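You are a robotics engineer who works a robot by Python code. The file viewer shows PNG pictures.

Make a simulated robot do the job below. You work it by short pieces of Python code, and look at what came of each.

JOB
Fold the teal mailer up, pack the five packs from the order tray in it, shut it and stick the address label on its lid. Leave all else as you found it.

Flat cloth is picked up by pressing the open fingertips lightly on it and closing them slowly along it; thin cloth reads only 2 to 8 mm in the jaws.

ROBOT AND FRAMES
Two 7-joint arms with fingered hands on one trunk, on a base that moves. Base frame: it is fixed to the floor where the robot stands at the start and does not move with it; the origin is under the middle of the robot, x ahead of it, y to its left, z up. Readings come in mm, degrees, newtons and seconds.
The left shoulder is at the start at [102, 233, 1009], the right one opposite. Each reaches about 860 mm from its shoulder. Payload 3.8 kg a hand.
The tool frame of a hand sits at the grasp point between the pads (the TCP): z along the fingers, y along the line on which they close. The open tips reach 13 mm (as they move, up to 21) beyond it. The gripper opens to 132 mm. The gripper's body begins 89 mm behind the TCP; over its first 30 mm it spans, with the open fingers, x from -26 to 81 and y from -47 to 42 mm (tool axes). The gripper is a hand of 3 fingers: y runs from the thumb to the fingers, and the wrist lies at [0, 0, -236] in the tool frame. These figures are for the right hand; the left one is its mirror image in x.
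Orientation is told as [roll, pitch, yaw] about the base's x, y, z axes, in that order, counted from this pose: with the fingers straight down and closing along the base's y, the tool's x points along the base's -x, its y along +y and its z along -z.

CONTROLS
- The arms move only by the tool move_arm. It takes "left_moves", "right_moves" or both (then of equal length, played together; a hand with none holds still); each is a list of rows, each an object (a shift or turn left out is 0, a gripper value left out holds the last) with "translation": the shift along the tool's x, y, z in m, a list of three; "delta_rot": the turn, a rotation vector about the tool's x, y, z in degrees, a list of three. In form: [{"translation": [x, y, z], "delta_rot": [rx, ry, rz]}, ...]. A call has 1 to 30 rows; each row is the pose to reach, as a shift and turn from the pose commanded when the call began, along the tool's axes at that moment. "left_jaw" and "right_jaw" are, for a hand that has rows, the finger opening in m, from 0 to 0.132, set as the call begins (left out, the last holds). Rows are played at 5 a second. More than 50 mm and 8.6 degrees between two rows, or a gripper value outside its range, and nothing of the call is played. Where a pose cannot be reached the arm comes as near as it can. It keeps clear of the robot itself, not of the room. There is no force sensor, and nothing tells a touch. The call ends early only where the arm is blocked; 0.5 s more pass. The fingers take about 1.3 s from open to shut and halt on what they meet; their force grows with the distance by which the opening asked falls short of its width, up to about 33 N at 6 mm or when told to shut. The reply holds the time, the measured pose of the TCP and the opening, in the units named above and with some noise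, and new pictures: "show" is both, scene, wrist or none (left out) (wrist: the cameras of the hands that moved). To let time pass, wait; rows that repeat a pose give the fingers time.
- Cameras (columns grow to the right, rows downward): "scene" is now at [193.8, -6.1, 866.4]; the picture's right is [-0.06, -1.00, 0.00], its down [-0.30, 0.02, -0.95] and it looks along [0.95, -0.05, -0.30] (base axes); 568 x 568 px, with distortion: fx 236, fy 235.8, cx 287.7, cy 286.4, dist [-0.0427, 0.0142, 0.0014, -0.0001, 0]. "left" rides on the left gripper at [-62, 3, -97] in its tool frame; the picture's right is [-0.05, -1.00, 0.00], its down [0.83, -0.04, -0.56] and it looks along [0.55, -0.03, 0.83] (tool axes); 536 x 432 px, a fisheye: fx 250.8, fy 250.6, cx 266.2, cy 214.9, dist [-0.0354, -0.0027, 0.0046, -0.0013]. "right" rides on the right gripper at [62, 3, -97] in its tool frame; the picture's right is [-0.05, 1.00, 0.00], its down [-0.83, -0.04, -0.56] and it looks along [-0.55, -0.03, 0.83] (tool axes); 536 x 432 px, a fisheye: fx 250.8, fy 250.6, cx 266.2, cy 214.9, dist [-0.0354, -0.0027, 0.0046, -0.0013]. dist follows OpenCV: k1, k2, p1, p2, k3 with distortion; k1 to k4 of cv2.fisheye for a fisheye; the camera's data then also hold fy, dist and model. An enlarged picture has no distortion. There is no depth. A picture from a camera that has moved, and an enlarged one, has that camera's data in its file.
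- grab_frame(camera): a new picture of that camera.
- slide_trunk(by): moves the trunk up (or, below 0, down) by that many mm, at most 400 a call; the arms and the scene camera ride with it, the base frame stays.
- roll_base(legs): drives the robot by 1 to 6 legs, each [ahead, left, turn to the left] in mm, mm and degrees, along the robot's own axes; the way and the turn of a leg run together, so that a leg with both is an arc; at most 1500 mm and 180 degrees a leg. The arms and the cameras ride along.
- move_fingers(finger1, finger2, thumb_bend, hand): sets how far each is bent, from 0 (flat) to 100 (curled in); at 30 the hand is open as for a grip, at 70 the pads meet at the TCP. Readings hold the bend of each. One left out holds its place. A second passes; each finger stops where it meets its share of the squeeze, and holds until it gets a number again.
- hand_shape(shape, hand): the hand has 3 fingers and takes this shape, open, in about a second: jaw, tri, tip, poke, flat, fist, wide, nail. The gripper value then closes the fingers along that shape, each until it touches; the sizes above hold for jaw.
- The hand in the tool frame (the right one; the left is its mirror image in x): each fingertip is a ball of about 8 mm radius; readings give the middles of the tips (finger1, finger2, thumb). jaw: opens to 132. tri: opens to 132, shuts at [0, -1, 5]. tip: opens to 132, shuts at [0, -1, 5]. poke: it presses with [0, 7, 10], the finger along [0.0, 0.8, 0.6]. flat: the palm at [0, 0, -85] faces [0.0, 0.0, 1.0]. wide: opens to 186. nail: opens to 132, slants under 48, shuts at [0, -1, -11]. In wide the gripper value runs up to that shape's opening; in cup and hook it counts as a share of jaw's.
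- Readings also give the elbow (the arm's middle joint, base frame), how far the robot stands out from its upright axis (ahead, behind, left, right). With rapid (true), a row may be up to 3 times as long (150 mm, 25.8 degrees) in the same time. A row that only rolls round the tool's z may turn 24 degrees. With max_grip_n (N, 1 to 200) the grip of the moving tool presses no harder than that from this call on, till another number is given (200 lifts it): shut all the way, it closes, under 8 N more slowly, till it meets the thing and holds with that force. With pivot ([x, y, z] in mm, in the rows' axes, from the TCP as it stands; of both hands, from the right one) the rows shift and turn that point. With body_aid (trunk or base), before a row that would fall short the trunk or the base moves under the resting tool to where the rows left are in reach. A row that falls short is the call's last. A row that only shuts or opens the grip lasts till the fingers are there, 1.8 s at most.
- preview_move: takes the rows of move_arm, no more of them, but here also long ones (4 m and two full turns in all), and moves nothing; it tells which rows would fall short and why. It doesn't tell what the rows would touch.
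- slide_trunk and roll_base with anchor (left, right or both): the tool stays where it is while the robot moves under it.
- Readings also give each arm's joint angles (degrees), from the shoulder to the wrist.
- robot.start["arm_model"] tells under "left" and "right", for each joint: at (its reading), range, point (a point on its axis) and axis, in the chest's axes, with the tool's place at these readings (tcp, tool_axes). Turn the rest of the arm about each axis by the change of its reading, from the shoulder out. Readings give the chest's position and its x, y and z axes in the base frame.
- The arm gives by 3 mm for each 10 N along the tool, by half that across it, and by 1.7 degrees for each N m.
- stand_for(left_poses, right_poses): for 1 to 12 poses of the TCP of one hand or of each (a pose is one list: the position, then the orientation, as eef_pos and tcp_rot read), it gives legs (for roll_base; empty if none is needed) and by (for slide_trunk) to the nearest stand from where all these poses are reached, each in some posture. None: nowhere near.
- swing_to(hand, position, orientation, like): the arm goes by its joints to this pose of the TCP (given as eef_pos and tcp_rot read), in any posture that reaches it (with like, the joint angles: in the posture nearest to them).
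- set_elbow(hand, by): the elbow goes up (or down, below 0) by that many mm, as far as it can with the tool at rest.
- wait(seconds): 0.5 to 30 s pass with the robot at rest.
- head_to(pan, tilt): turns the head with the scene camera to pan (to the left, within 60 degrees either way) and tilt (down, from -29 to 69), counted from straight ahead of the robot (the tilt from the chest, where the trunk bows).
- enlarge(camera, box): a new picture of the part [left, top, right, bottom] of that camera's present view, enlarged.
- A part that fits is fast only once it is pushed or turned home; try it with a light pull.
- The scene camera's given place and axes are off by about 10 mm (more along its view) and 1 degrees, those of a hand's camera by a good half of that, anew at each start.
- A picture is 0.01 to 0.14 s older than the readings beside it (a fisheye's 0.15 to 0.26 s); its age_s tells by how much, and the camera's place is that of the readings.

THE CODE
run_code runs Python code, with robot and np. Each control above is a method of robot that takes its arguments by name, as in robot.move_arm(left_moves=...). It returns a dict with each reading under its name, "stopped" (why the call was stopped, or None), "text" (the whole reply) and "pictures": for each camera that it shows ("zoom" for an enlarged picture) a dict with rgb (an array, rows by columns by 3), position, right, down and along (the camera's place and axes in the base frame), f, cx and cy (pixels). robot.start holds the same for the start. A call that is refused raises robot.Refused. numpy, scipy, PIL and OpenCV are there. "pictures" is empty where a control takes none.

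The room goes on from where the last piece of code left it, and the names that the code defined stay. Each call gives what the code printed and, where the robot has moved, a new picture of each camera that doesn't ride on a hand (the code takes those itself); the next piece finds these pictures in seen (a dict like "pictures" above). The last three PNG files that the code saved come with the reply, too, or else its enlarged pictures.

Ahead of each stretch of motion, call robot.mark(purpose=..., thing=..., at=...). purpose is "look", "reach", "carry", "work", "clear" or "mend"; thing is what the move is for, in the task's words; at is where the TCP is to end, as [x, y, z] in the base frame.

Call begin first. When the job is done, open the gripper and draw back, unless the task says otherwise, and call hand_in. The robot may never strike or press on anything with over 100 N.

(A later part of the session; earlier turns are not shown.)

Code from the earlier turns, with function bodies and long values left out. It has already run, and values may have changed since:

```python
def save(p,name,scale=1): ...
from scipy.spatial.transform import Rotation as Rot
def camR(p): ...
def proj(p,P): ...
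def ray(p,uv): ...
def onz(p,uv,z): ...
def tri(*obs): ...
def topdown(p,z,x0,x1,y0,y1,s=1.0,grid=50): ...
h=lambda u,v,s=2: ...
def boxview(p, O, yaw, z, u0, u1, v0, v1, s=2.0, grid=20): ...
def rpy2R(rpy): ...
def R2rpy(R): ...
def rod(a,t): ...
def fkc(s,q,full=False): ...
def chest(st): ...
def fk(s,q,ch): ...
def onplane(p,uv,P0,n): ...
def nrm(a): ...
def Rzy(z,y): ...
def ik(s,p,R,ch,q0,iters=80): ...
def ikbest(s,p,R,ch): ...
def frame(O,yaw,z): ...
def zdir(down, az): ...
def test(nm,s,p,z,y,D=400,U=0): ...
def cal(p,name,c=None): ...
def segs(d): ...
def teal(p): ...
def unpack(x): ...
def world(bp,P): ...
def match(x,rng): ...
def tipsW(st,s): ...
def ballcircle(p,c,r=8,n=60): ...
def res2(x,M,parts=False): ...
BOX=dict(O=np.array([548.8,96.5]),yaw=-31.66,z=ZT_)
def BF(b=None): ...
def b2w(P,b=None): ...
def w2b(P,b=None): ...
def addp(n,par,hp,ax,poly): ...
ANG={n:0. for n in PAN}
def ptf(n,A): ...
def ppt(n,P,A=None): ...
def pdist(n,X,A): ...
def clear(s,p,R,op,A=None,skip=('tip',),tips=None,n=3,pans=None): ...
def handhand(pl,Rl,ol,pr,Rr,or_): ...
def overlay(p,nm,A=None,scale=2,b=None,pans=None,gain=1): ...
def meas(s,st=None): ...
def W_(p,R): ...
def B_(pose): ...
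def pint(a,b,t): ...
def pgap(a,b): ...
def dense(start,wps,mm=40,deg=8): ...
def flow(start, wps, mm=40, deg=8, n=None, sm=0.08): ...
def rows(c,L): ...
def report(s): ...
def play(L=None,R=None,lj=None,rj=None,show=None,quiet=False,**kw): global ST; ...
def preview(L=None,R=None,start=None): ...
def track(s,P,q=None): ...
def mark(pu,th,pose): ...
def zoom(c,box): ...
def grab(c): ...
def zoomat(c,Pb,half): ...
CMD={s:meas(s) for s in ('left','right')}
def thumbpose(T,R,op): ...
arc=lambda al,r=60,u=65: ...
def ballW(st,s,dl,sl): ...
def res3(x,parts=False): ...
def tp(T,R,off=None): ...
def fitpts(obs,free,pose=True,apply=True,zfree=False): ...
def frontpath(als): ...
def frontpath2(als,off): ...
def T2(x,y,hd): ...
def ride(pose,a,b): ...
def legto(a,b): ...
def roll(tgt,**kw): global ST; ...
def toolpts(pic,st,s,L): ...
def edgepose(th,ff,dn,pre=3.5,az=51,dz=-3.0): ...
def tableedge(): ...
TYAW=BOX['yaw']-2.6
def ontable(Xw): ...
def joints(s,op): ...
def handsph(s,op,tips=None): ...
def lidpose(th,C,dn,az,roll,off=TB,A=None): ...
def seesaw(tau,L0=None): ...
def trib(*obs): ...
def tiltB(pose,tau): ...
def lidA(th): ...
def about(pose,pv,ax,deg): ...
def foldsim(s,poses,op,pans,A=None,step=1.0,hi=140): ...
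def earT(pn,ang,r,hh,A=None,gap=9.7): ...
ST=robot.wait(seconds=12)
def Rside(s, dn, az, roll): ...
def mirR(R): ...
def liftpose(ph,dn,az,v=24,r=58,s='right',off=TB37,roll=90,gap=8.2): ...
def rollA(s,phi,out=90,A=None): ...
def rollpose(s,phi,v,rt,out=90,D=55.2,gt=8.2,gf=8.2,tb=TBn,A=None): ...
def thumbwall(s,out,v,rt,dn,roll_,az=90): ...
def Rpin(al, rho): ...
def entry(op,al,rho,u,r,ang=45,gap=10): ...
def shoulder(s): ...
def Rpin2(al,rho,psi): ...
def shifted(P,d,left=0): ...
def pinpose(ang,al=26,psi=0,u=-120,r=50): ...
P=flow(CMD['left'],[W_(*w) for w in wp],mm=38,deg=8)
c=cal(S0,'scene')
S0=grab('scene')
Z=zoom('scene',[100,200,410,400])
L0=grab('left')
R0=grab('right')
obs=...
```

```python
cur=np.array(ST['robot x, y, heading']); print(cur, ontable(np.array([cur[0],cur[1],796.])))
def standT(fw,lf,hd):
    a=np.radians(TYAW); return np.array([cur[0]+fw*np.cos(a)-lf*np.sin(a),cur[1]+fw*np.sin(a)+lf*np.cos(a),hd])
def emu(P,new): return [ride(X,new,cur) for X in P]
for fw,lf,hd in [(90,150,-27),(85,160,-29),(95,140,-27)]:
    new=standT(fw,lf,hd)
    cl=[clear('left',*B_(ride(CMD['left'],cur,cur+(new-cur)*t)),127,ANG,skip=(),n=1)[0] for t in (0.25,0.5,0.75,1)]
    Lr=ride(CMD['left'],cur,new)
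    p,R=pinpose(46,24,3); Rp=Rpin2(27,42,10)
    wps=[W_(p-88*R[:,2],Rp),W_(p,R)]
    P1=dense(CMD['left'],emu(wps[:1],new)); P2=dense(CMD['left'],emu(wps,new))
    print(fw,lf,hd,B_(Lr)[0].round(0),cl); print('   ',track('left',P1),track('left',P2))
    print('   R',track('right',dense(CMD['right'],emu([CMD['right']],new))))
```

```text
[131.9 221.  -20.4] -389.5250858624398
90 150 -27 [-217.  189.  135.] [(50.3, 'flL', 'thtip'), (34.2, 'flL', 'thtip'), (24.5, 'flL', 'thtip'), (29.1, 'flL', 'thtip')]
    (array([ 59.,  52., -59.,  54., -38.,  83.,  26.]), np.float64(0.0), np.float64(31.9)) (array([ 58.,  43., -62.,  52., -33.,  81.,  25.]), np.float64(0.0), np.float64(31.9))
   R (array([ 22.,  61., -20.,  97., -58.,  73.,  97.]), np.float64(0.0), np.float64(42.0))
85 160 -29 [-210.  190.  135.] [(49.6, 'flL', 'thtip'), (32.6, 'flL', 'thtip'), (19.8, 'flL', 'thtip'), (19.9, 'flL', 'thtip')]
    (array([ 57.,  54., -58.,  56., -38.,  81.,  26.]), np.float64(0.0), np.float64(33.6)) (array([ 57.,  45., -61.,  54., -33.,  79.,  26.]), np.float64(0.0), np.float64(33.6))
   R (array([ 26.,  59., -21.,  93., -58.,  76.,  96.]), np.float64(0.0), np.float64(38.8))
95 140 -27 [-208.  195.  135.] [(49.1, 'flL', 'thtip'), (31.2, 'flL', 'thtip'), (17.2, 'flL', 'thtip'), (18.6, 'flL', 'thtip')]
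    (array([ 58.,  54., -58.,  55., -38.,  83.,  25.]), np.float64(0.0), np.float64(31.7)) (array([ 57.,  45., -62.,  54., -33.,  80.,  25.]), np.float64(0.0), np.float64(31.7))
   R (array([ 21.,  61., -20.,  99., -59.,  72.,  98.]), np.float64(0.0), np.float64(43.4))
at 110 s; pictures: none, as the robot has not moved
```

```python
for fw,lf,hd in [(70,130,-26),(60,130,-26),(75,120,-25),(60,140,-27)]:
    new=standT(fw,lf,hd)
    cl=[clear('left',*B_(ride(CMD['left'],cur,cur+(new-cur)*t)),127,ANG,skip=(),n=1)[0] for t in (0.25,0.5,0.75,1)]
    Lr=ride(CMD['left'],cur,new)
    p,R=pinpose(46,24,3); Rp=Rpin2(27,42,10)
    wps=[W_(p-88*R[:,2],Rp),W_(p,R)]
    P1=dense(CMD['left'],emu(wps[:1],new)); P2=dense(CMD['left'],emu(wps,new))
    print(fw,lf,hd,B_(Lr)[0].round(0),cl); print('   ',track('left',P1),track('left',P2))
```

```text
70 130 -26 [-202.  168.  135.] [(54.1, 'flL', 'thtip'), (41.4, 'flL', 'thtip'), (32.0, 'flL', 'thtip'), (30.0, 'flL', 'thtip')]
    (array([ 64.,  46., -61.,  38., -38.,  91.,  20.]), np.float64(0.0), np.float64(23.7)) (array([ 62.,  39., -65.,  38., -31.,  88.,  21.]), np.float64(0.0), np.float64(23.7))
60 130 -26 [-201.  158.  135.] [(55.9, 'flL', 'thtip'), (45.1, 'flL', 'thtip'), (37.4, 'flL', 'thtip'), (36.2, 'flL', 'thtip')]
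    (array([ 66.,  43., -62.,  29., -38.,  95.,  18.]), np.float64(0.0), np.float64(20.2)) (array([ 64.,  35., -66.,  30., -31.,  92.,  19.]), np.float64(0.0), np.float64(20.2))
75 120 -25 [-201.  170.  135.] [(53.8, 'flL', 'thtip'), (40.8, 'flL', 'thtip'), (30.8, 'flL', 'thtip'), (28.4, 'flL', 'thtip')]
    (array([ 64.,  46., -61.,  37., -38.,  92.,  20.]), np.float64(0.0), np.float64(22.6)) (array([ 63.,  39., -66.,  38., -31.,  89.,  20.]), np.float64(0.0), np.float64(22.6))
60 140 -27 [-203.  160.  135.] [(55.3, 'flL', 'thtip'), (44.0, 'flL', 'thtip'), (35.9, 'flL', 'thtip'), (34.7, 'flL', 'thtip')]
    (array([ 65.,  45., -61.,  35., -38.,  92.,  20.]), np.float64(0.0), np.float64(23.2)) (array([ 63.,  37., -65.,  35., -31.,  89.,  20.]), np.float64(0.0), np.float64(23.2))
at 110 s; pictures: none, as the robot has not moved
```

```python
new=standT(70,135,-26)
mark('reach','back wall of the mailer',ride(CMD['left'],cur,new))
roll(new,anchor='right')
import time; time.sleep(0.5)
S0=grab('scene'); L0=grab('left')
report('left'); report('right'); print(ST['robot x, y, heading'],ST['stopped'])
overlay(S0,'scene',ANG).save('o.png'); overlay(L0,'left',ANG).save('ol.png')
```

```text
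base [239.6 326.6 -26. ] stopped None
  left tcp [-202.4  166.1  134.1] off [ 5.3  5.  -0.9] rot off [0.2 0.2 0. ] grip 126.5 q [61, 65, -53, 78, -50, 80, 28] tips [[-201.4, 95.9, 148.2], [-185.0, 101.8, 164.3], [-205.9, 233.4, 105.9]]
  right tcp [222.4 116.5  82.6] off [ 1.4  1.8 -0.3] rot off [-0.3  0.2 -0.5] grip 37.5 q [23, 55, -16, 94, -63, 76, 100] tips [[220.4, 104.3, 111.7], [217.8, 128.2, 111.0], [246.7, 118.4, 62.8]]
  left tcp [-202.4  166.1  134.1] off [ 5.3  5.  -0.9] rot off [0.2 0.2 0. ] grip 126.5 q [61, 65, -53, 78, -50, 80, 28] tips [[-201.4, 95.9, 148.2], [-185.0, 101.8, 164.3], [-205.9, 233.4, 105.9]]
  right tcp [222.4 116.5  82.6] off [ 1.4  1.8 -0.3] rot off [-0.3  0.2 -0.5] grip 37.5 q [23, 55, -16, 94, -63, 76, 100] tips [[220.4, 104.3, 111.7], [217.8, 128.2, 111.0], [246.7, 118.4, 62.8]]
[239.6, 326.6, -26.0] None
at 114 s; pictures: scene, o.png, ol.png
```

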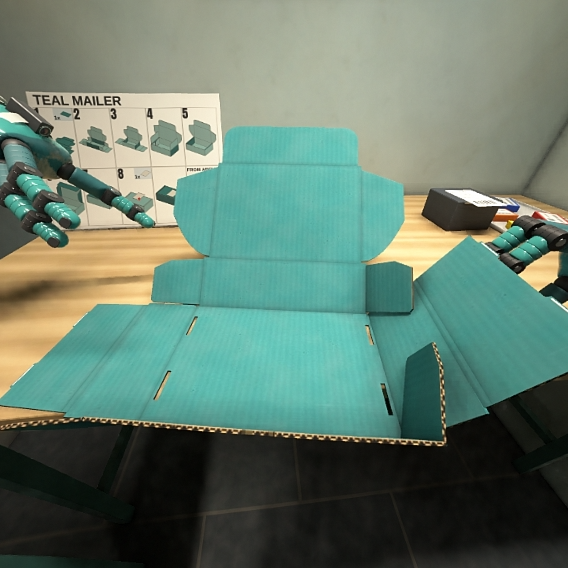

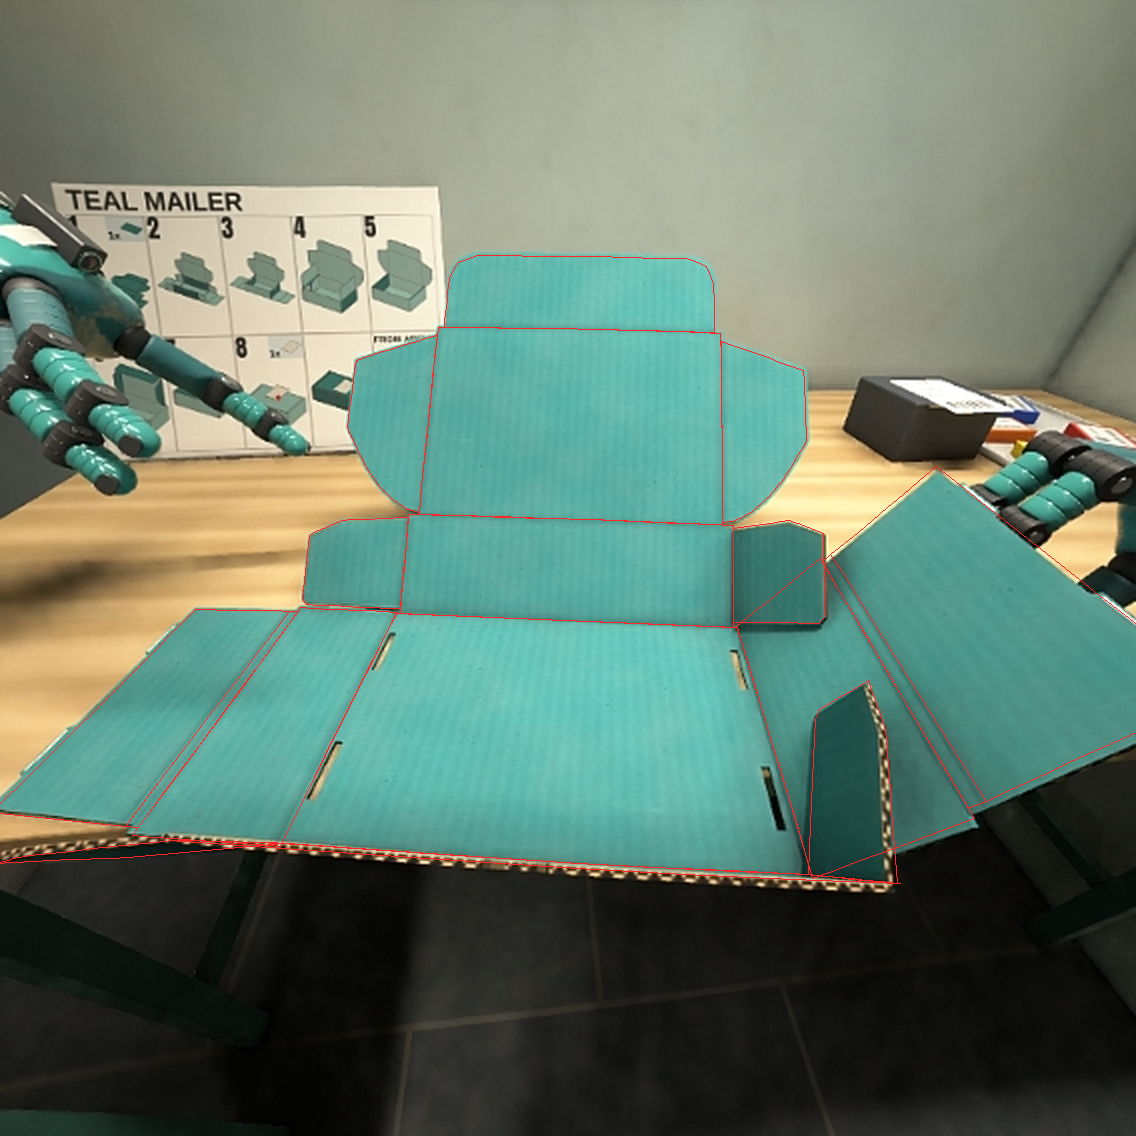

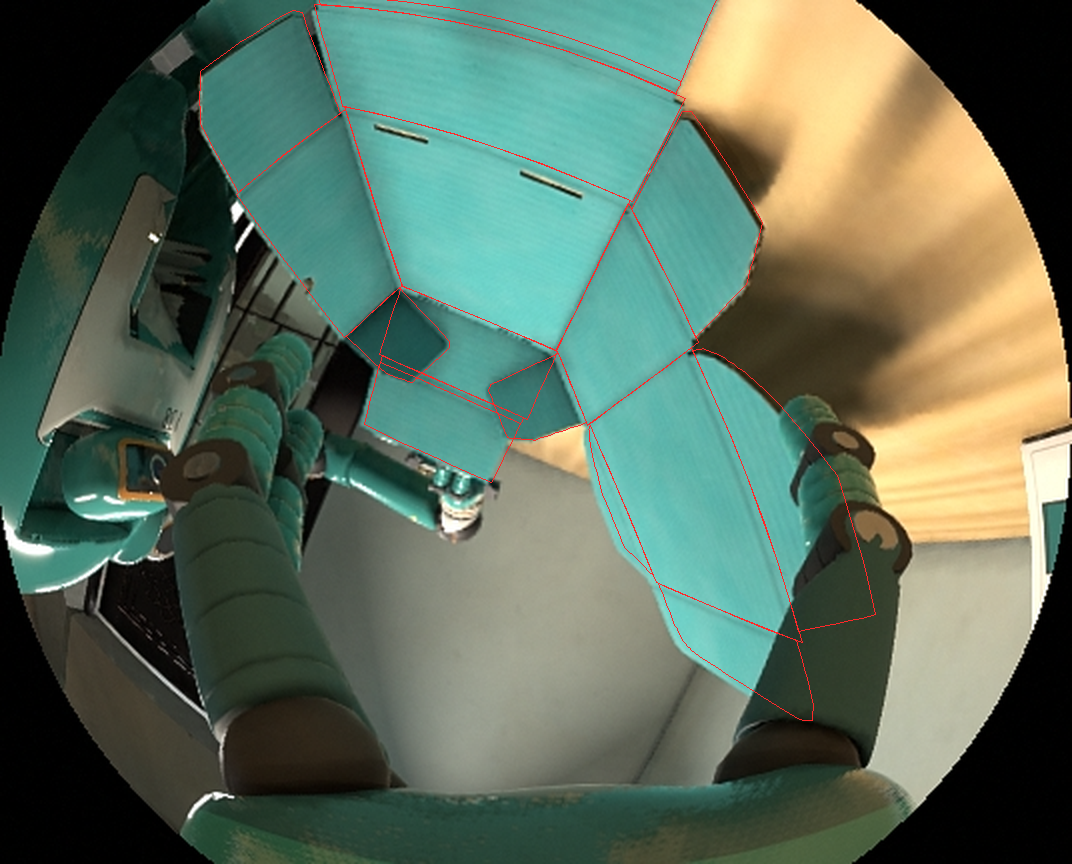

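```python
ST=robot.grab_frame(camera='scene') if False else ST
CMD['left']=meas('left'); CMD['right']=meas('right')
Z=zoom('scene',[130,220,450,460]); save(Z,'z.png',2)
ZL=zoom('left',[230,30,420,210]); save(ZL,'zl.png',2)
```

```text
at 114 s; pictures: z.png, zl.png
```

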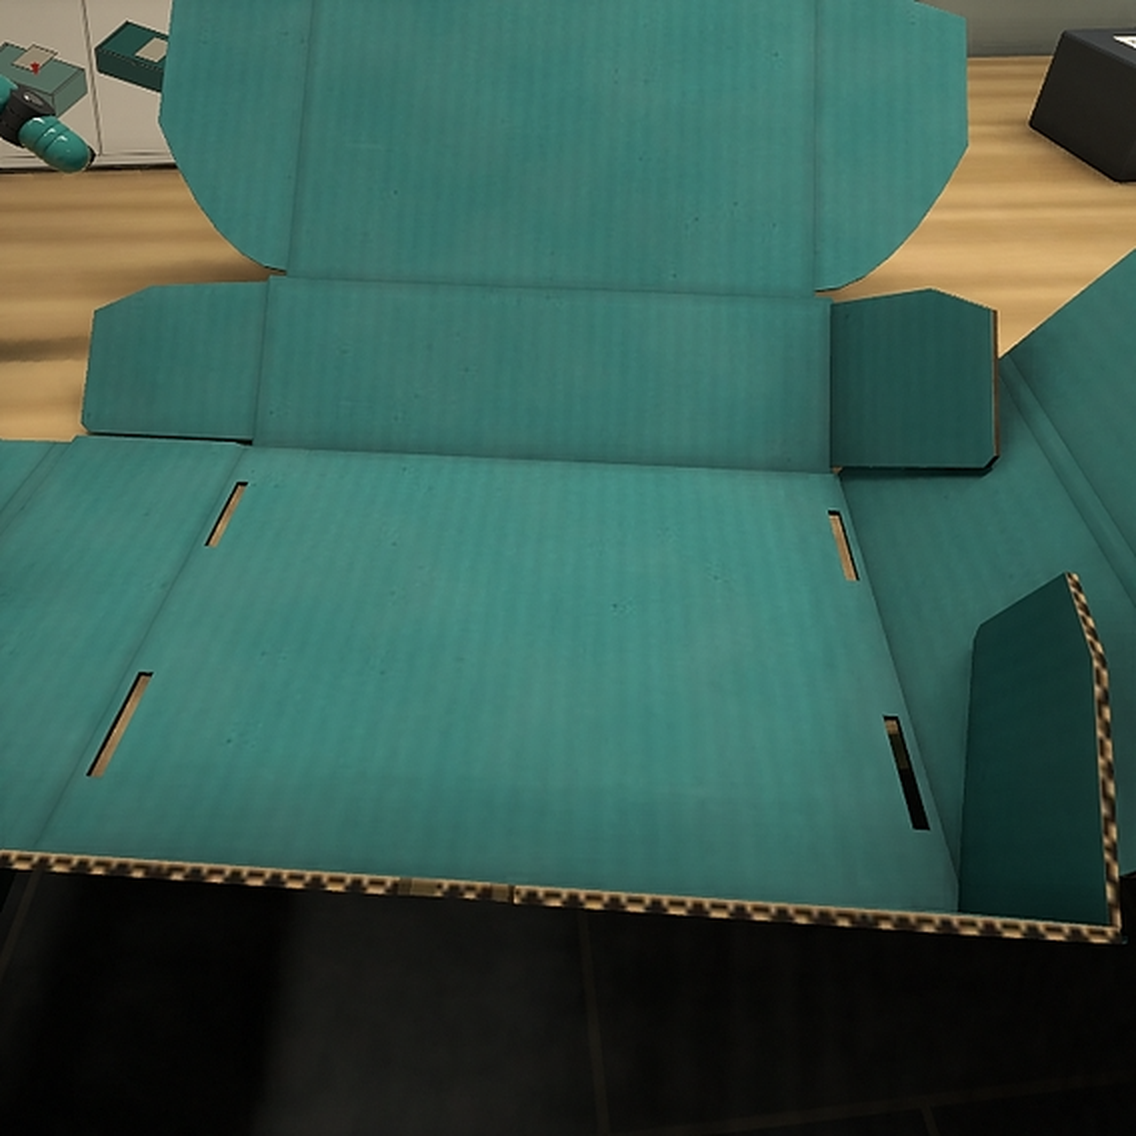

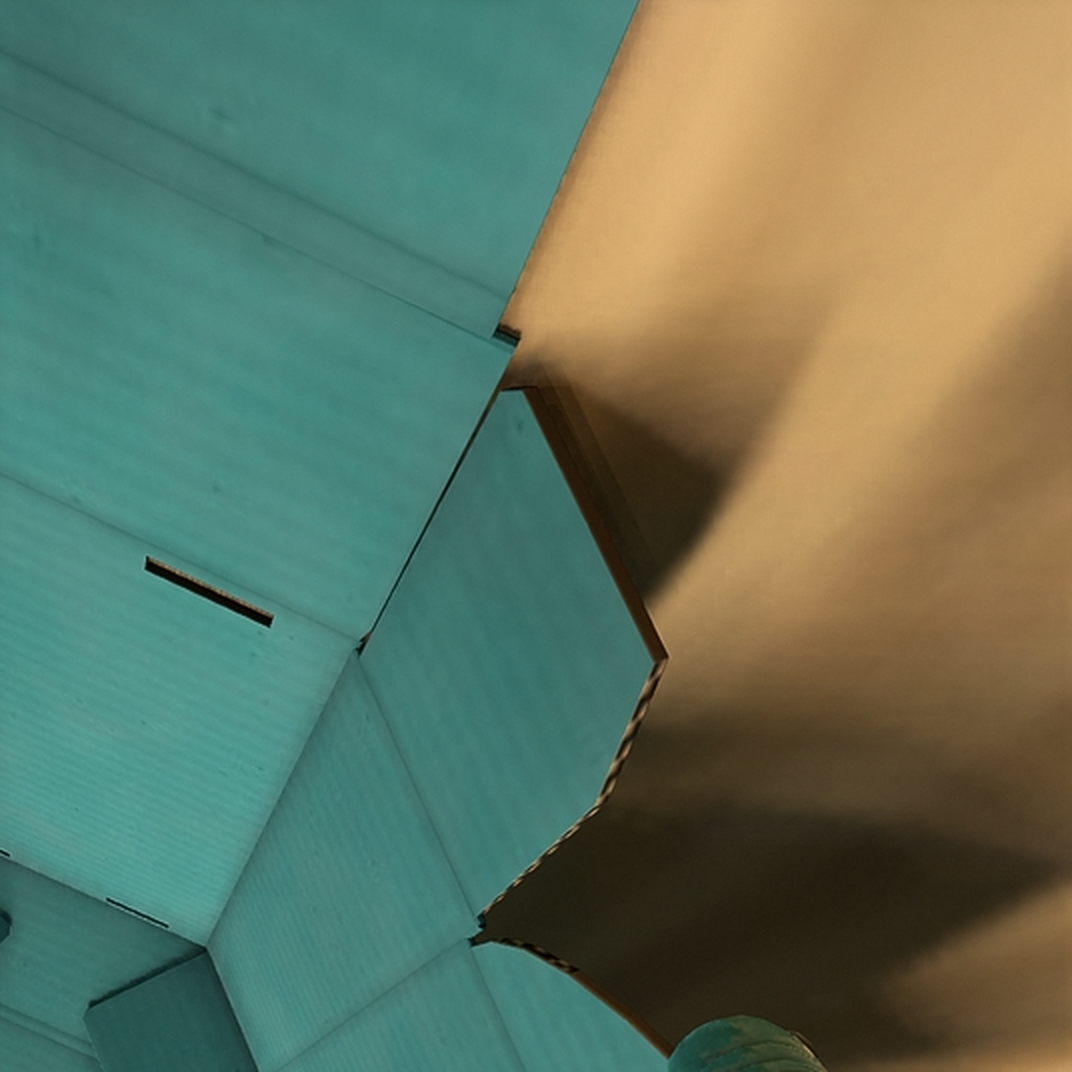

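```python
obs=[(Z,'scene','base',(126.5,163,3),h(838,474)),(Z,'scene','base',(-126.5,163,3),h(246,446)),(Z,'scene','front',(123.5,-75.5,1.5),h(1114,935)),
(Z,'scene','back',(123.5,239.5,3),h(830,298)),(Z,'scene','back',(-123.5,239.5,3),h(270,276)),(Z,'scene','ebL',(-201,220.5,3),h(94,311)),(Z,'scene','efR',(201,-57.5,1.5),h(1071,574)),
(Z,'scene','base',(-120,38.2,3),h(121,724)),(Z,'scene','base',(120,38.2,3),h(906,772)),(Z,'scene','base',(-120,124.8,3),h(226,514)),(Z,'scene','base',(120,124.8,3),h(843,545)),
(ZL,'left','base',(-120,124.8,3),h(209,591)),(ZL,'left','ebL',(-201,220.5,3),h(654,662)),(ZL,'left','outL',(-202,164.5,3),h(514,347)),(ZL,'left','back',(-123.5,239.5,3),h(481,928)),(ZL,'left','base',(126.5,163,3),h(207,948))]
_=fitpts(obs,['front','back','efR'],pose=True)
ang0=ANG['back']
pL_,RL_=B_(CMD['left'])
p,R=pinpose(ang0,24,3); Rp=Rpin2(28,42,10)
wps=[(np.array([-218,200,100.]),pint((pL_,RL_),(p,Rp),0.6)[1]),(np.array([-200,213,76.]),Rp),(ppt('back',np.array([-165,163+68,2.5])),Rpin2(25,44,5)),(p,R)]
PE=flow(CMD['left'],[W_(*w) for w in wps],mm=16,deg=5)
for i,X in enumerate(PE):
    op=max(44,127-20*(i+1))
    print(B_(X)[0].round(0),op,clear('left',*B_(X),op,ANG,skip=(),n=2))
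print(track('left',PE)); preview(L=PE)
```

```text
O [511.8 219.9] yaw -29.06 d [-2.1 -1.5] -0.56 {'front': 69.8, 'back': 44.8, 'efR': 75.9} res [1.3 0.2 2.1 2.3 0.8 0.9 0.2 0.8 0.6 0.7 0.8 3.3 2.5 2.8 2.1 3.7]
[-207.  176.  124.] 107 [(35.7, 'flL', 'thtip'), (48.7, 'ebL', 'thtip')]
[-212.  187.  113.] 87 [(40.2, 'flL', 'thtip'), (43.9, 'ebL', 'thtip')]
[-215.  197.  102.] 67 [(39.1, 'ebL', 'thtip'), (43.9, 'flL', 'thtip')]
[-210.  206.   90.] 47 [(30.1, 'ebL', 'thtip'), (42.2, 'flL', 'thtip')]
[-201.  211.   78.] 44 [(21.6, 'ebL', 'thtip'), (37.5, 'flL', 'thtip')]
[-189.  212.   68.] 44 [(15.3, 'ebL', 'thtip'), (34.7, 'flL', 'thtip')]
[-177.  211.   59.] 44 [(14.8, 'ebL', 'thtip'), (28.8, 'table', 'thtip')]
[-163.  210.   51.] 44 [(18.8, 'ebL', 'thtip'), (20.4, 'table', 'thtip')]
[-149.  206.   45.] 44 [(14.7, 'table', 'thtip'), (20.2, 'ebL', 'thtip')]
[-135.  202.   41.] 44 [(10.1, 'table', 'thd'), (20.2, 'ebL', 'f1tip')]
[-120.  198.   37.] 44 [(5.4, 'table', 'thd'), (15.9, 'ebL', 'palm')]
(array([ 64.,  38., -72.,  36., -26.,  89.,  19.]), np.float64(0.0), np.float64(21.8))
every row is in reach
left fingertips at the last pose, as now bent (base frame): [[690.0, 256.0, 874.0], [698.0, 240.0, 891.0], [789.0, 204.0, 783.0]]
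at 114 s; pictures: scene
```

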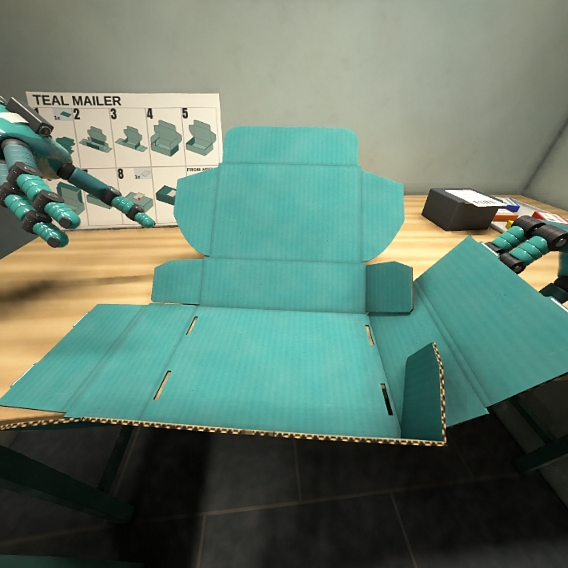

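```python
p,R=pinpose(ang0,24,2,r=53)
wps=[(np.array([-218,200,100.]),pint((pL_,RL_),(p,Rp),0.6)[1]),(np.array([-200,215,76.]),Rp),(ppt('back',np.array([-165,163+71,2.])),Rpin2(25,44,5)),(p,R)]
PE=flow(CMD['left'],[W_(*w) for w in wps],mm=18,deg=5)
print(len(PE),min(clear('left',*B_(X),38,ANG,skip=(),n=1)[0] for X in PE[3:]))
mark('reach','back wall of the mailer',PE[-1])
play(L=PE,lj=38)
time.sleep(0.3)
L0=grab('left'); S0=grab('scene'); overlay(L0,'left',ANG).save('ol.png'); overlay(S0,'scene',ANG).save('o.png')
```

```text
10 (8.8, 'table', 'thm')
  left tcp [-120.5  199.4   39.6] off [-0.5 -1.2  0.8] rot off [ 0.2 -0.  -0.2] grip 35.8 q [62, 34, -55, 31, -41, 95, 22] tips [[-119.2, 172.3, 47.9], [-109.6, 187.5, 63.3], [-117.2, 218.2, 18.7]]
at 116 s; pictures: scene, ol.png, o.png
```

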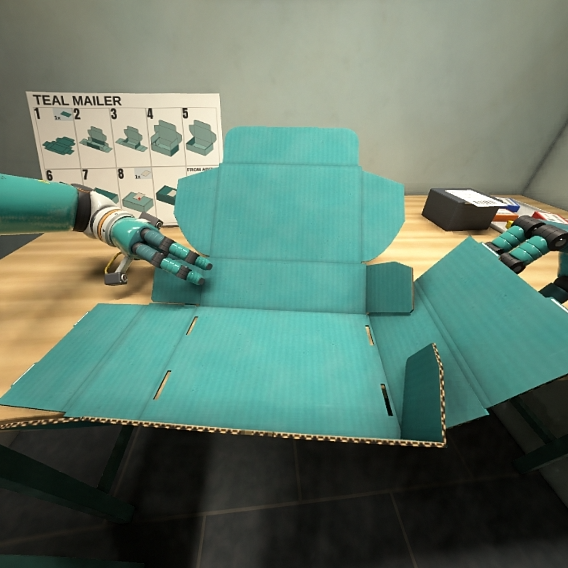

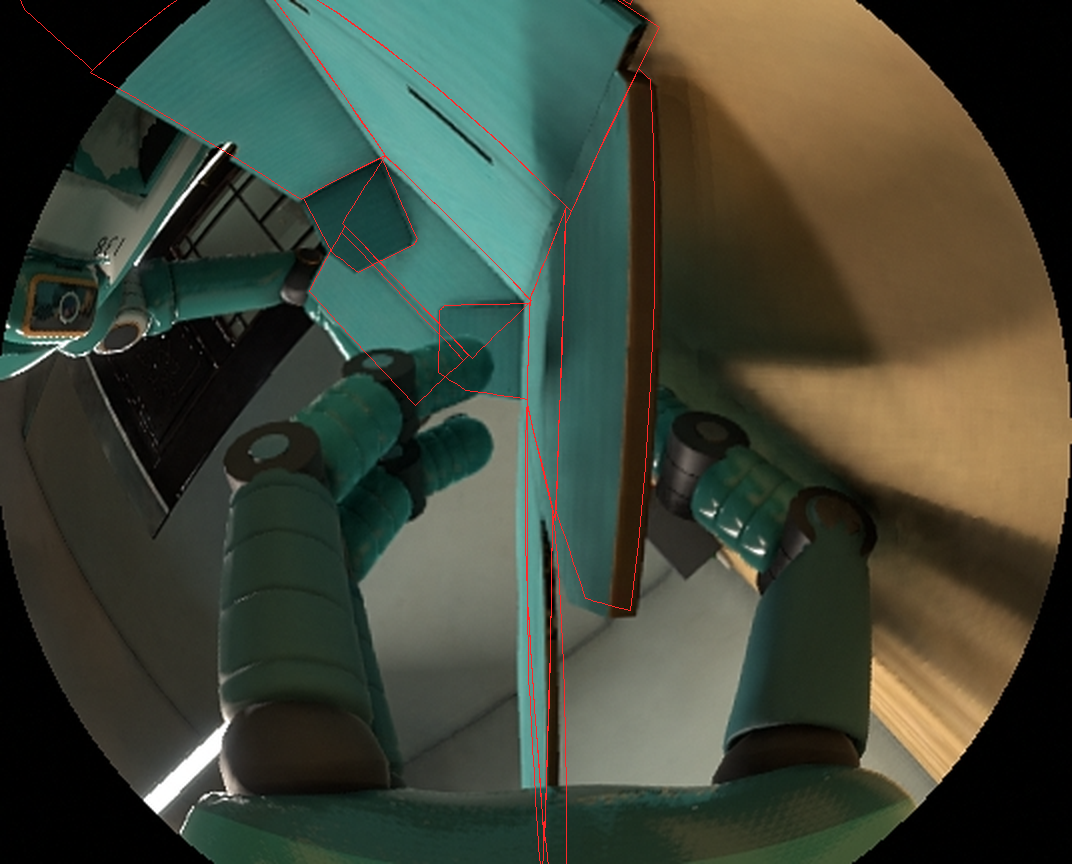

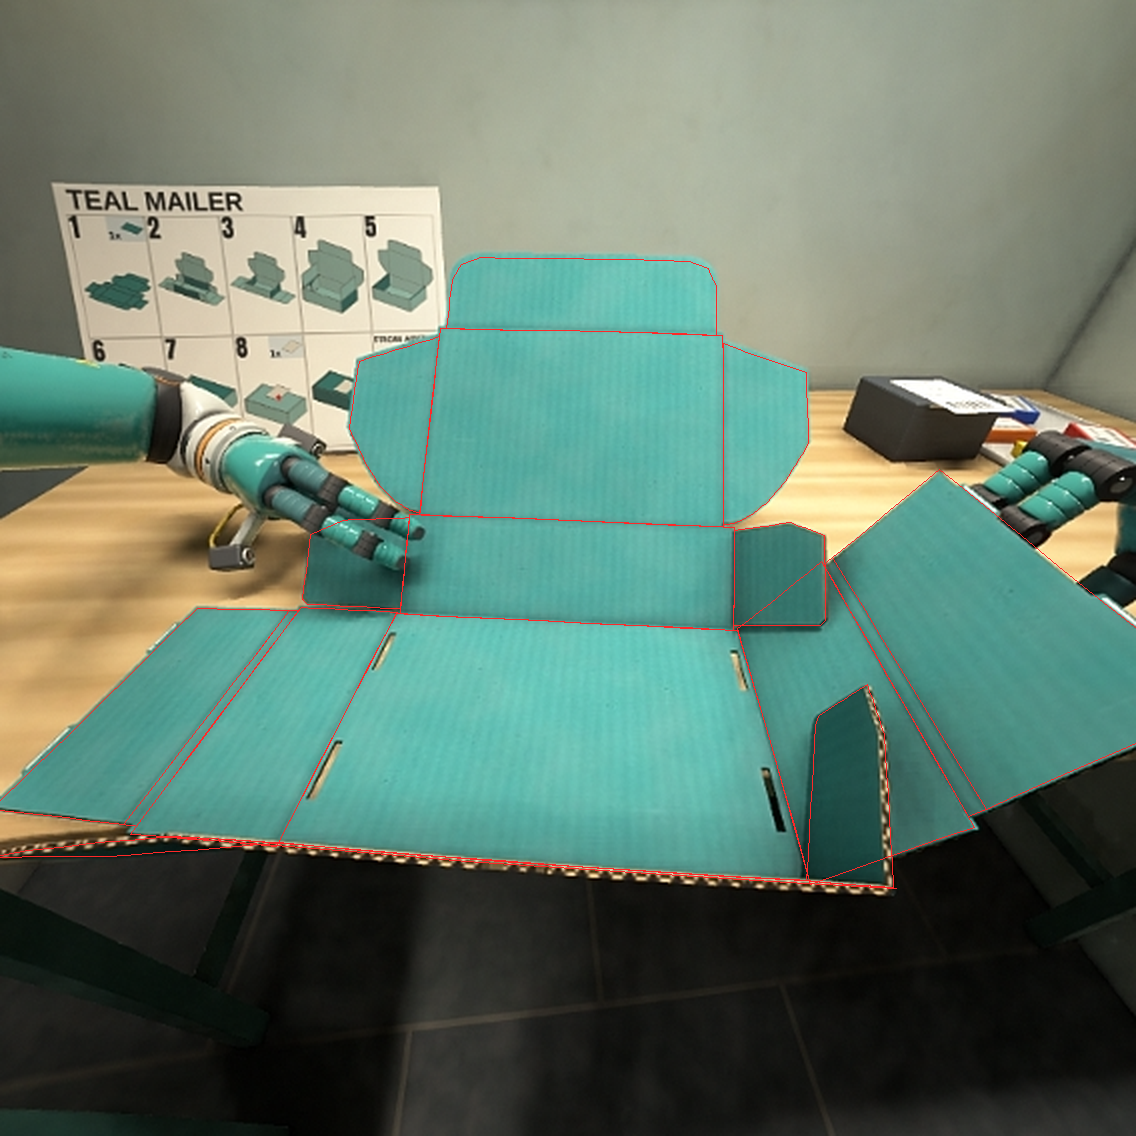

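```python
p,R=CMD['left']
mark('reach','back wall of the mailer',CMD['left'])
play(L=[(p+R[:,1]*1.5,R)],lj=0)
print(ST['left_fingertips'],ST['left_bend'])
time.sleep(0.2)
L0=grab('left'); S0=grab('scene'); overlay(L0,'left',ANG).save('ol.png'); overlay(S0,'scene',ANG).save('o.png')
```

```text
left tcp [-121.5  199.7   42.3] off [-1.5  0.1  2.4] rot off [ 0.   0.2 -0.2] grip 0.1 q [61, 35, -55, 33, -41, 94, 23] tips [[-121.2, 184.7, 39.0], [-109.8, 200.6, 52.9], [-117.3, 205.3, 34.3]]
[[-11.7, 8.4, 5.3], [12.2, 7.1, 7.1], [0.2, -9.5, 4.8]] [70.0, 70.0, 70.0]
at 117 s; pictures: scene, ol.png, o.png
```

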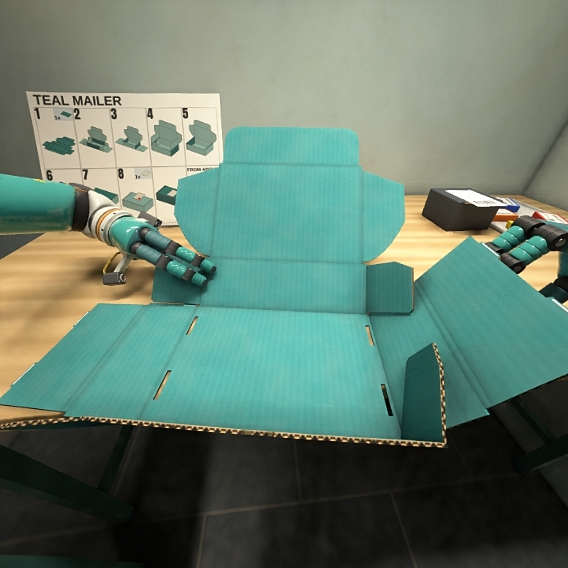

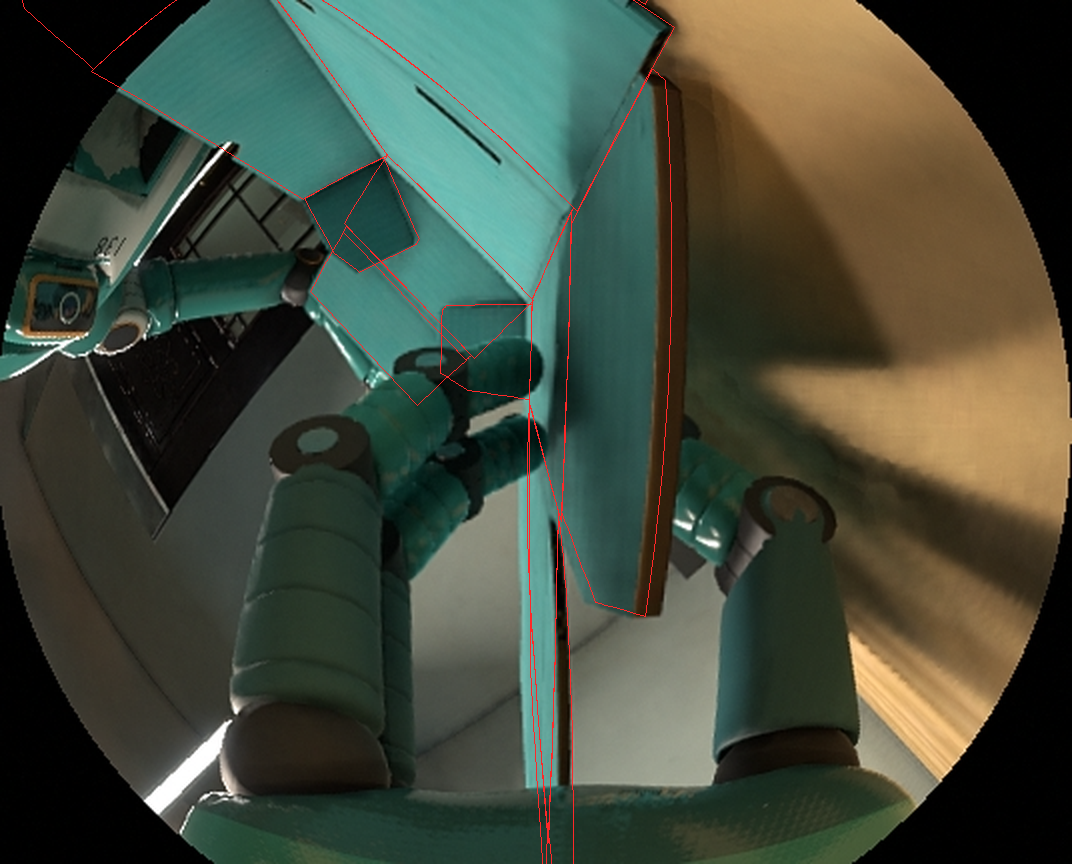

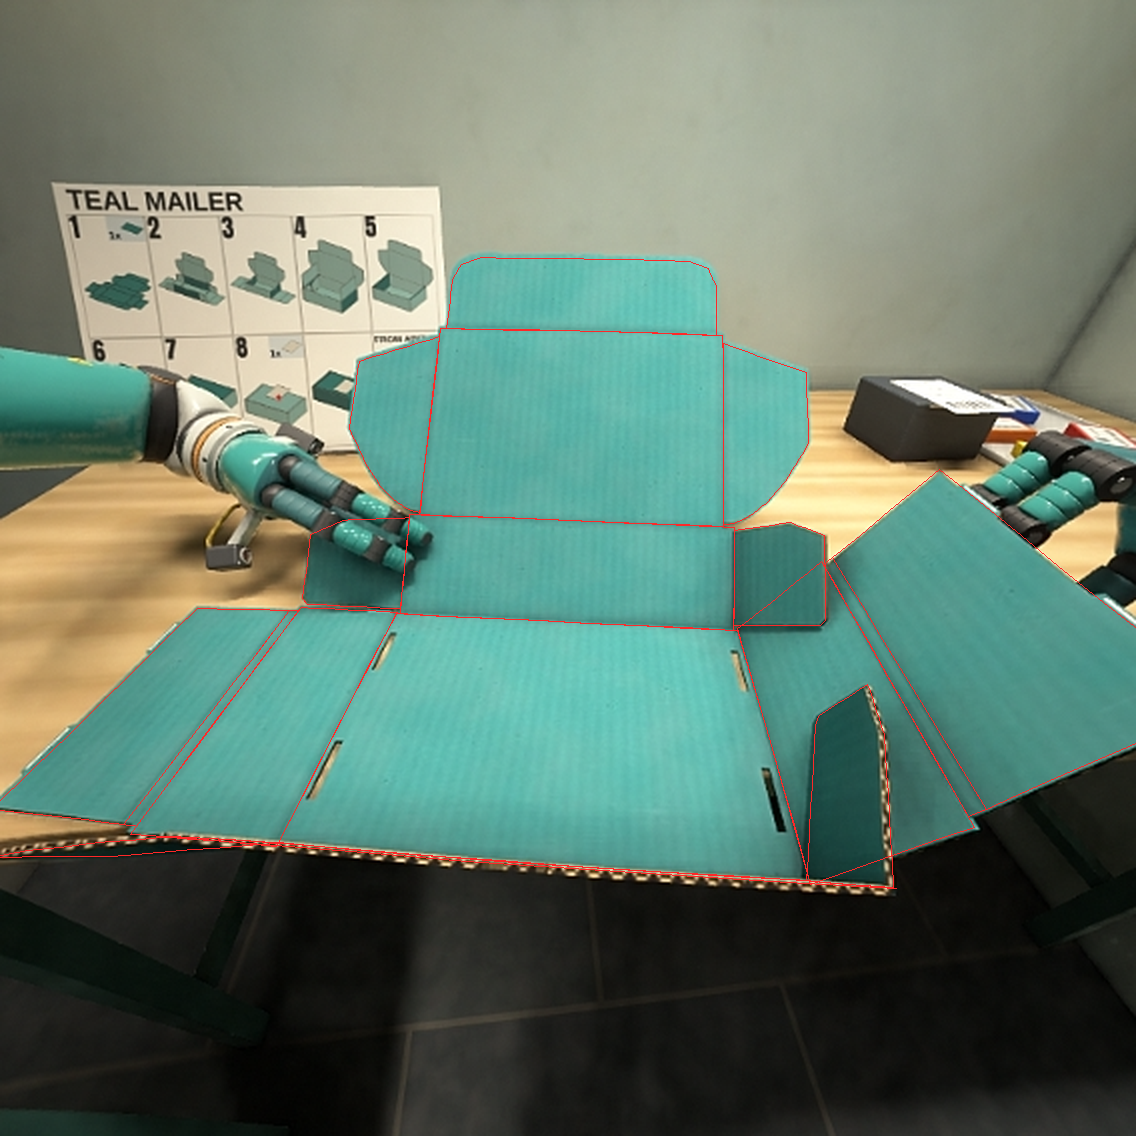

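```python
def boxat(B0,piv,dyaw,dO=(0,0)):
    # box pose after turning by dyaw about box point piv and shifting by dO (box axes of B0)
    sv=dict(BOX); BOX.update(B0)
    c=b2w(np.array([piv[0],piv[1],0.]))[:2]; sh=(b2w(np.array([dO[0],dO[1],0.]))-b2w(np.zeros(3)))[:2]
    BOX.update(sv)
    a=np.radians(dyaw); Rz=np.array([[np.cos(a),-np.sin(a)],[np.sin(a),np.cos(a)]])
    return dict(O=c+Rz@(B0['O']-c)+sh,yaw=B0['yaw']+dyaw,z=B0['z'])
def Win(B,pose):
    sv=dict(BOX); BOX.update(B); X=W_(*pose); BOX.update(sv); return X
def ss(t,a=0,b=1):
    t=np.clip((t-a)/(b-a),0,1); return 0.5*t+0.5*t*t*(3-2*t)
B0=dict(O=BOX['O'].copy(),yaw=BOX['yaw'],z=BOX['z'])
L0b=B_(CMD['left']); R0b=B_(CMD['right'])
R1b=rollpose('right',10,105,62,out=89)[0]
n=14; PLs=[];PRs=[]
for i in range(1,n+1):
    t=i/n; B=boxat(B0,(130,80),10*ss(t))
    Lb=about(L0b,np.array([0,163,1.5]),np.array([1.,0,0]),(89.7-ang0)*ss(t,0.35,1))
    Lb=(Lb[0]+[0,0,-1.5*ss(t,0.8,1)],Lb[1])
    Rb=pint(R0b,R1b,ss(t,0,0.72))
    PLs.append(Win(B,Lb)); PRs.append(Win(B,Rb))
print(Lb[0].round(1),Lb[1].round(2)); print(track('left',PLs),track('right',PRs))
B1=B
BOX.update(B1); print([round(-ontable(b2w(np.array([u,0,0.]))),1) for u in (-230,0,126)]); BOX.update(B0)
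mark('work','back wall and right side wall of the mailer',PLs[-1])
play(L=PLs,R=PRs)
BOX.update(B1); ANG.update(back=89.7,outR=89,topR=5,inR=5,efR=90,ebR=90)
time.sleep(0.3)
report('left'); report('right')
L0=grab('left'); S0=grab('scene'); R0=grab('right'); overlay(L0,'left',ANG).save('ol.png'); overlay(S0,'scene',ANG).save('o.png'); overlay(R0,'right',ANG).save('or.png')
```

```text
[ 527.6 -160.2 -238.4] [[-0.   -0.5   0.87]
 [ 0.87 -0.42 -0.24]
 [ 0.48  0.76  0.43]]
(array([ 23., -23., -57.,   2., -28.,  67., -20.]), np.float64(367.7), np.float64(0.0)) (array([ 28.,  47., -31.,  89., -45.,  68.,  86.]), np.float64(0.0), np.float64(40.6))
[np.float64(61.6), np.float64(56.4), np.float64(53.6)]
Traceback (most recent call last):
  File "code101", line 27, in <module>
    play(L=PLs,R=PRs)
    ~~~~^^^^^^^^^^^^^
Refused: row 6 steps farther than a row can; nothing moved
at 117 s; pictures: scene
```

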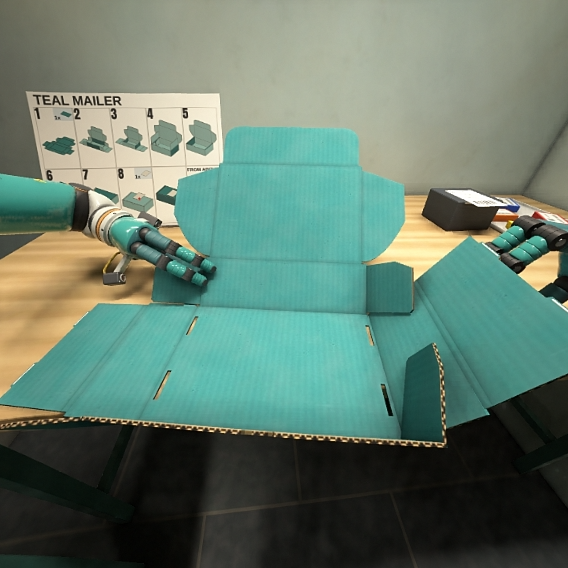

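```python
print(BOX, B_(CMD['left'])[0].round(1), B_(CMD['right'])[0].round(1))
def rotb(pose,pv,ax,deg):
    Q=Rot.from_rotvec(np.radians(deg)*nrm(np.array(ax,float))).as_matrix(); pv=np.array(pv,float)
    return (pv+Q@(pose[0]-pv),Q@pose[1])
PLs=[];PRs=[]
for i in range(1,n+1):
    t=i/n; B=boxat(B0,(130,80),10*ss(t))
    Lb=rotb(L0b,[0,163,1.5],[1,0,0],(89.7-ang0)*ss(t,0.35,1))
    Lb=(Lb[0]+[0,0,-1.5*ss(t,0.8,1)],Lb[1])
    Rb=pint(R0b,R1b,ss(t,0,0.72))
    PLs.append(Win(B,Lb)); PRs.append(Win(B,Rb))
    print(Lb[0].round(0),Rb[0].round(0),B_(PLs[-1])[0].round(0),B_(PRs[-1])[0].round(0))
print(Lb[0].round(1),Lb[1].round(2)); print(track('left',PLs),track('right',PRs))
def safeplay(L=None,R=None,maxerr=1.5,**kw):
    for s,P in (('left',L),('right',R)):
        if P is None: continue
        q,e,m=track(s,P)
        assert e<maxerr,(s,'unreachable',e)
        assert np.linalg.norm(P[0][0]-CMD[s][0])<50
    return play(L=L,R=R,**kw)
```

```text
{'O': array([511.77737836, 219.89444338]), 'yaw': np.float64(-29.055731121717294), 'z': 796.4} [-120.   199.5   39.9] [223.3 120.2  82.6]
[-120.  200.   40.] [217. 119.  83.] [-121.  198.   40.] [217. 120.  83.]
[-120.  200.   40.] [208. 118.  84.] [-122.  195.   40.] [208. 119.  84.]
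[-120.  200.   40.] [198. 116.  85.] [-123.  192.   40.] [197. 118.  85.]
[-120.  200.   40.] [186. 115.  85.] [-125.  189.   40.] [184. 117.  85.]
[-120.  199.   40.] [174. 113.  86.] [-126.  185.   40.] [172. 115.  86.]
[-120.  197.   42.] [161. 111.  87.] [-128.  179.   42.] [159. 113.  87.]
[-120.  194.   45.] [149. 109.  88.] [-129.  171.   45.] [147. 111.  88.]
[-120.  189.   47.] [139. 107.  89.] [-130.  163.   47.] [136. 108.  89.]
[-120.  184.   50.] [130. 106.  90.] [-131.  154.   50.] [127. 106.  90.]
[-120.  179.   52.] [123. 105.  90.] [-131.  145.   52.] [120. 104.  90.]
[-120.  174.   53.] [123. 105.  90.] [-131.  137.   53.] [119. 104.  90.]
[-120.  169.   54.] [123. 105.  90.] [-131.  129.   54.] [119. 104.  90.]
[-120.  165.   53.] [123. 105.  90.] [-131.  122.   53.] [119. 103.  90.]
[-120.  162.   53.] [123. 105.  90.] [-130.  117.   53.] [118. 103.  90.]
[-120.   161.8   53. ] [[ 0.41  0.03  0.91]
 [ 0.   -1.    0.03]
 [ 0.91 -0.01 -0.41]]
(array([ 34.,  67., -50., 101., -40.,  39.,  -2.]), np.float64(0.0), np.float64(23.0)) (array([ 28.,  47., -31.,  89., -45.,  68.,  86.]), np.float64(0.0), np.float64(40.6))
at 117 s; pictures: none, as the robot has not moved
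```

```python
B1=B
mark('work','back wall and right side wall of the mailer',PLs[-1])
safeplay(L=PLs,R=PRs,quiet=True)
BOX.update(B1); ANG.update(back=89.7,outR=89,topR=5,inR=5,efR=90,ebR=90)
time.sleep(0.3)
report('left'); report('right'); print(ST['stopped'],ST['left_fingertips'])
L0=grab('left'); S0=grab('scene'); R0=grab('right'); overlay(L0,'left',ANG).save('ol.png'); overlay(S0,'scene',ANG).save('o.png'); overlay(R0,'right',ANG).save('or.png')
```

```text
left tcp [-120.6  161.6   55.6] off [-0.6 -0.2  2.6] rot off [-0.2 -0.1 -0. ] grip 0.1 q [28, 63, -40, 101, -50, 44, 6] tips [[-122.0, 155.7, 43.8], [-110.9, 157.2, 64.2], [-117.9, 170.1, 54.4]]
  right tcp [123.2 104.4  91.4] off [ 0.4 -0.6  1.3] rot off [-0.1  0.1 -0.1] grip 38.1 q [24, 39, -20, 89, -55, 75, 92] tips [[130.9, 92.4, 119.5], [130.8, 116.0, 118.8], [138.5, 104.2, 64.0]]
None [[-11.4, 5.9, 3.3], [11.7, 4.6, 5.2], [0.1, -8.4, 3.2]]
at 121 s; pictures: scene, ol.png, o.png, or.png
```

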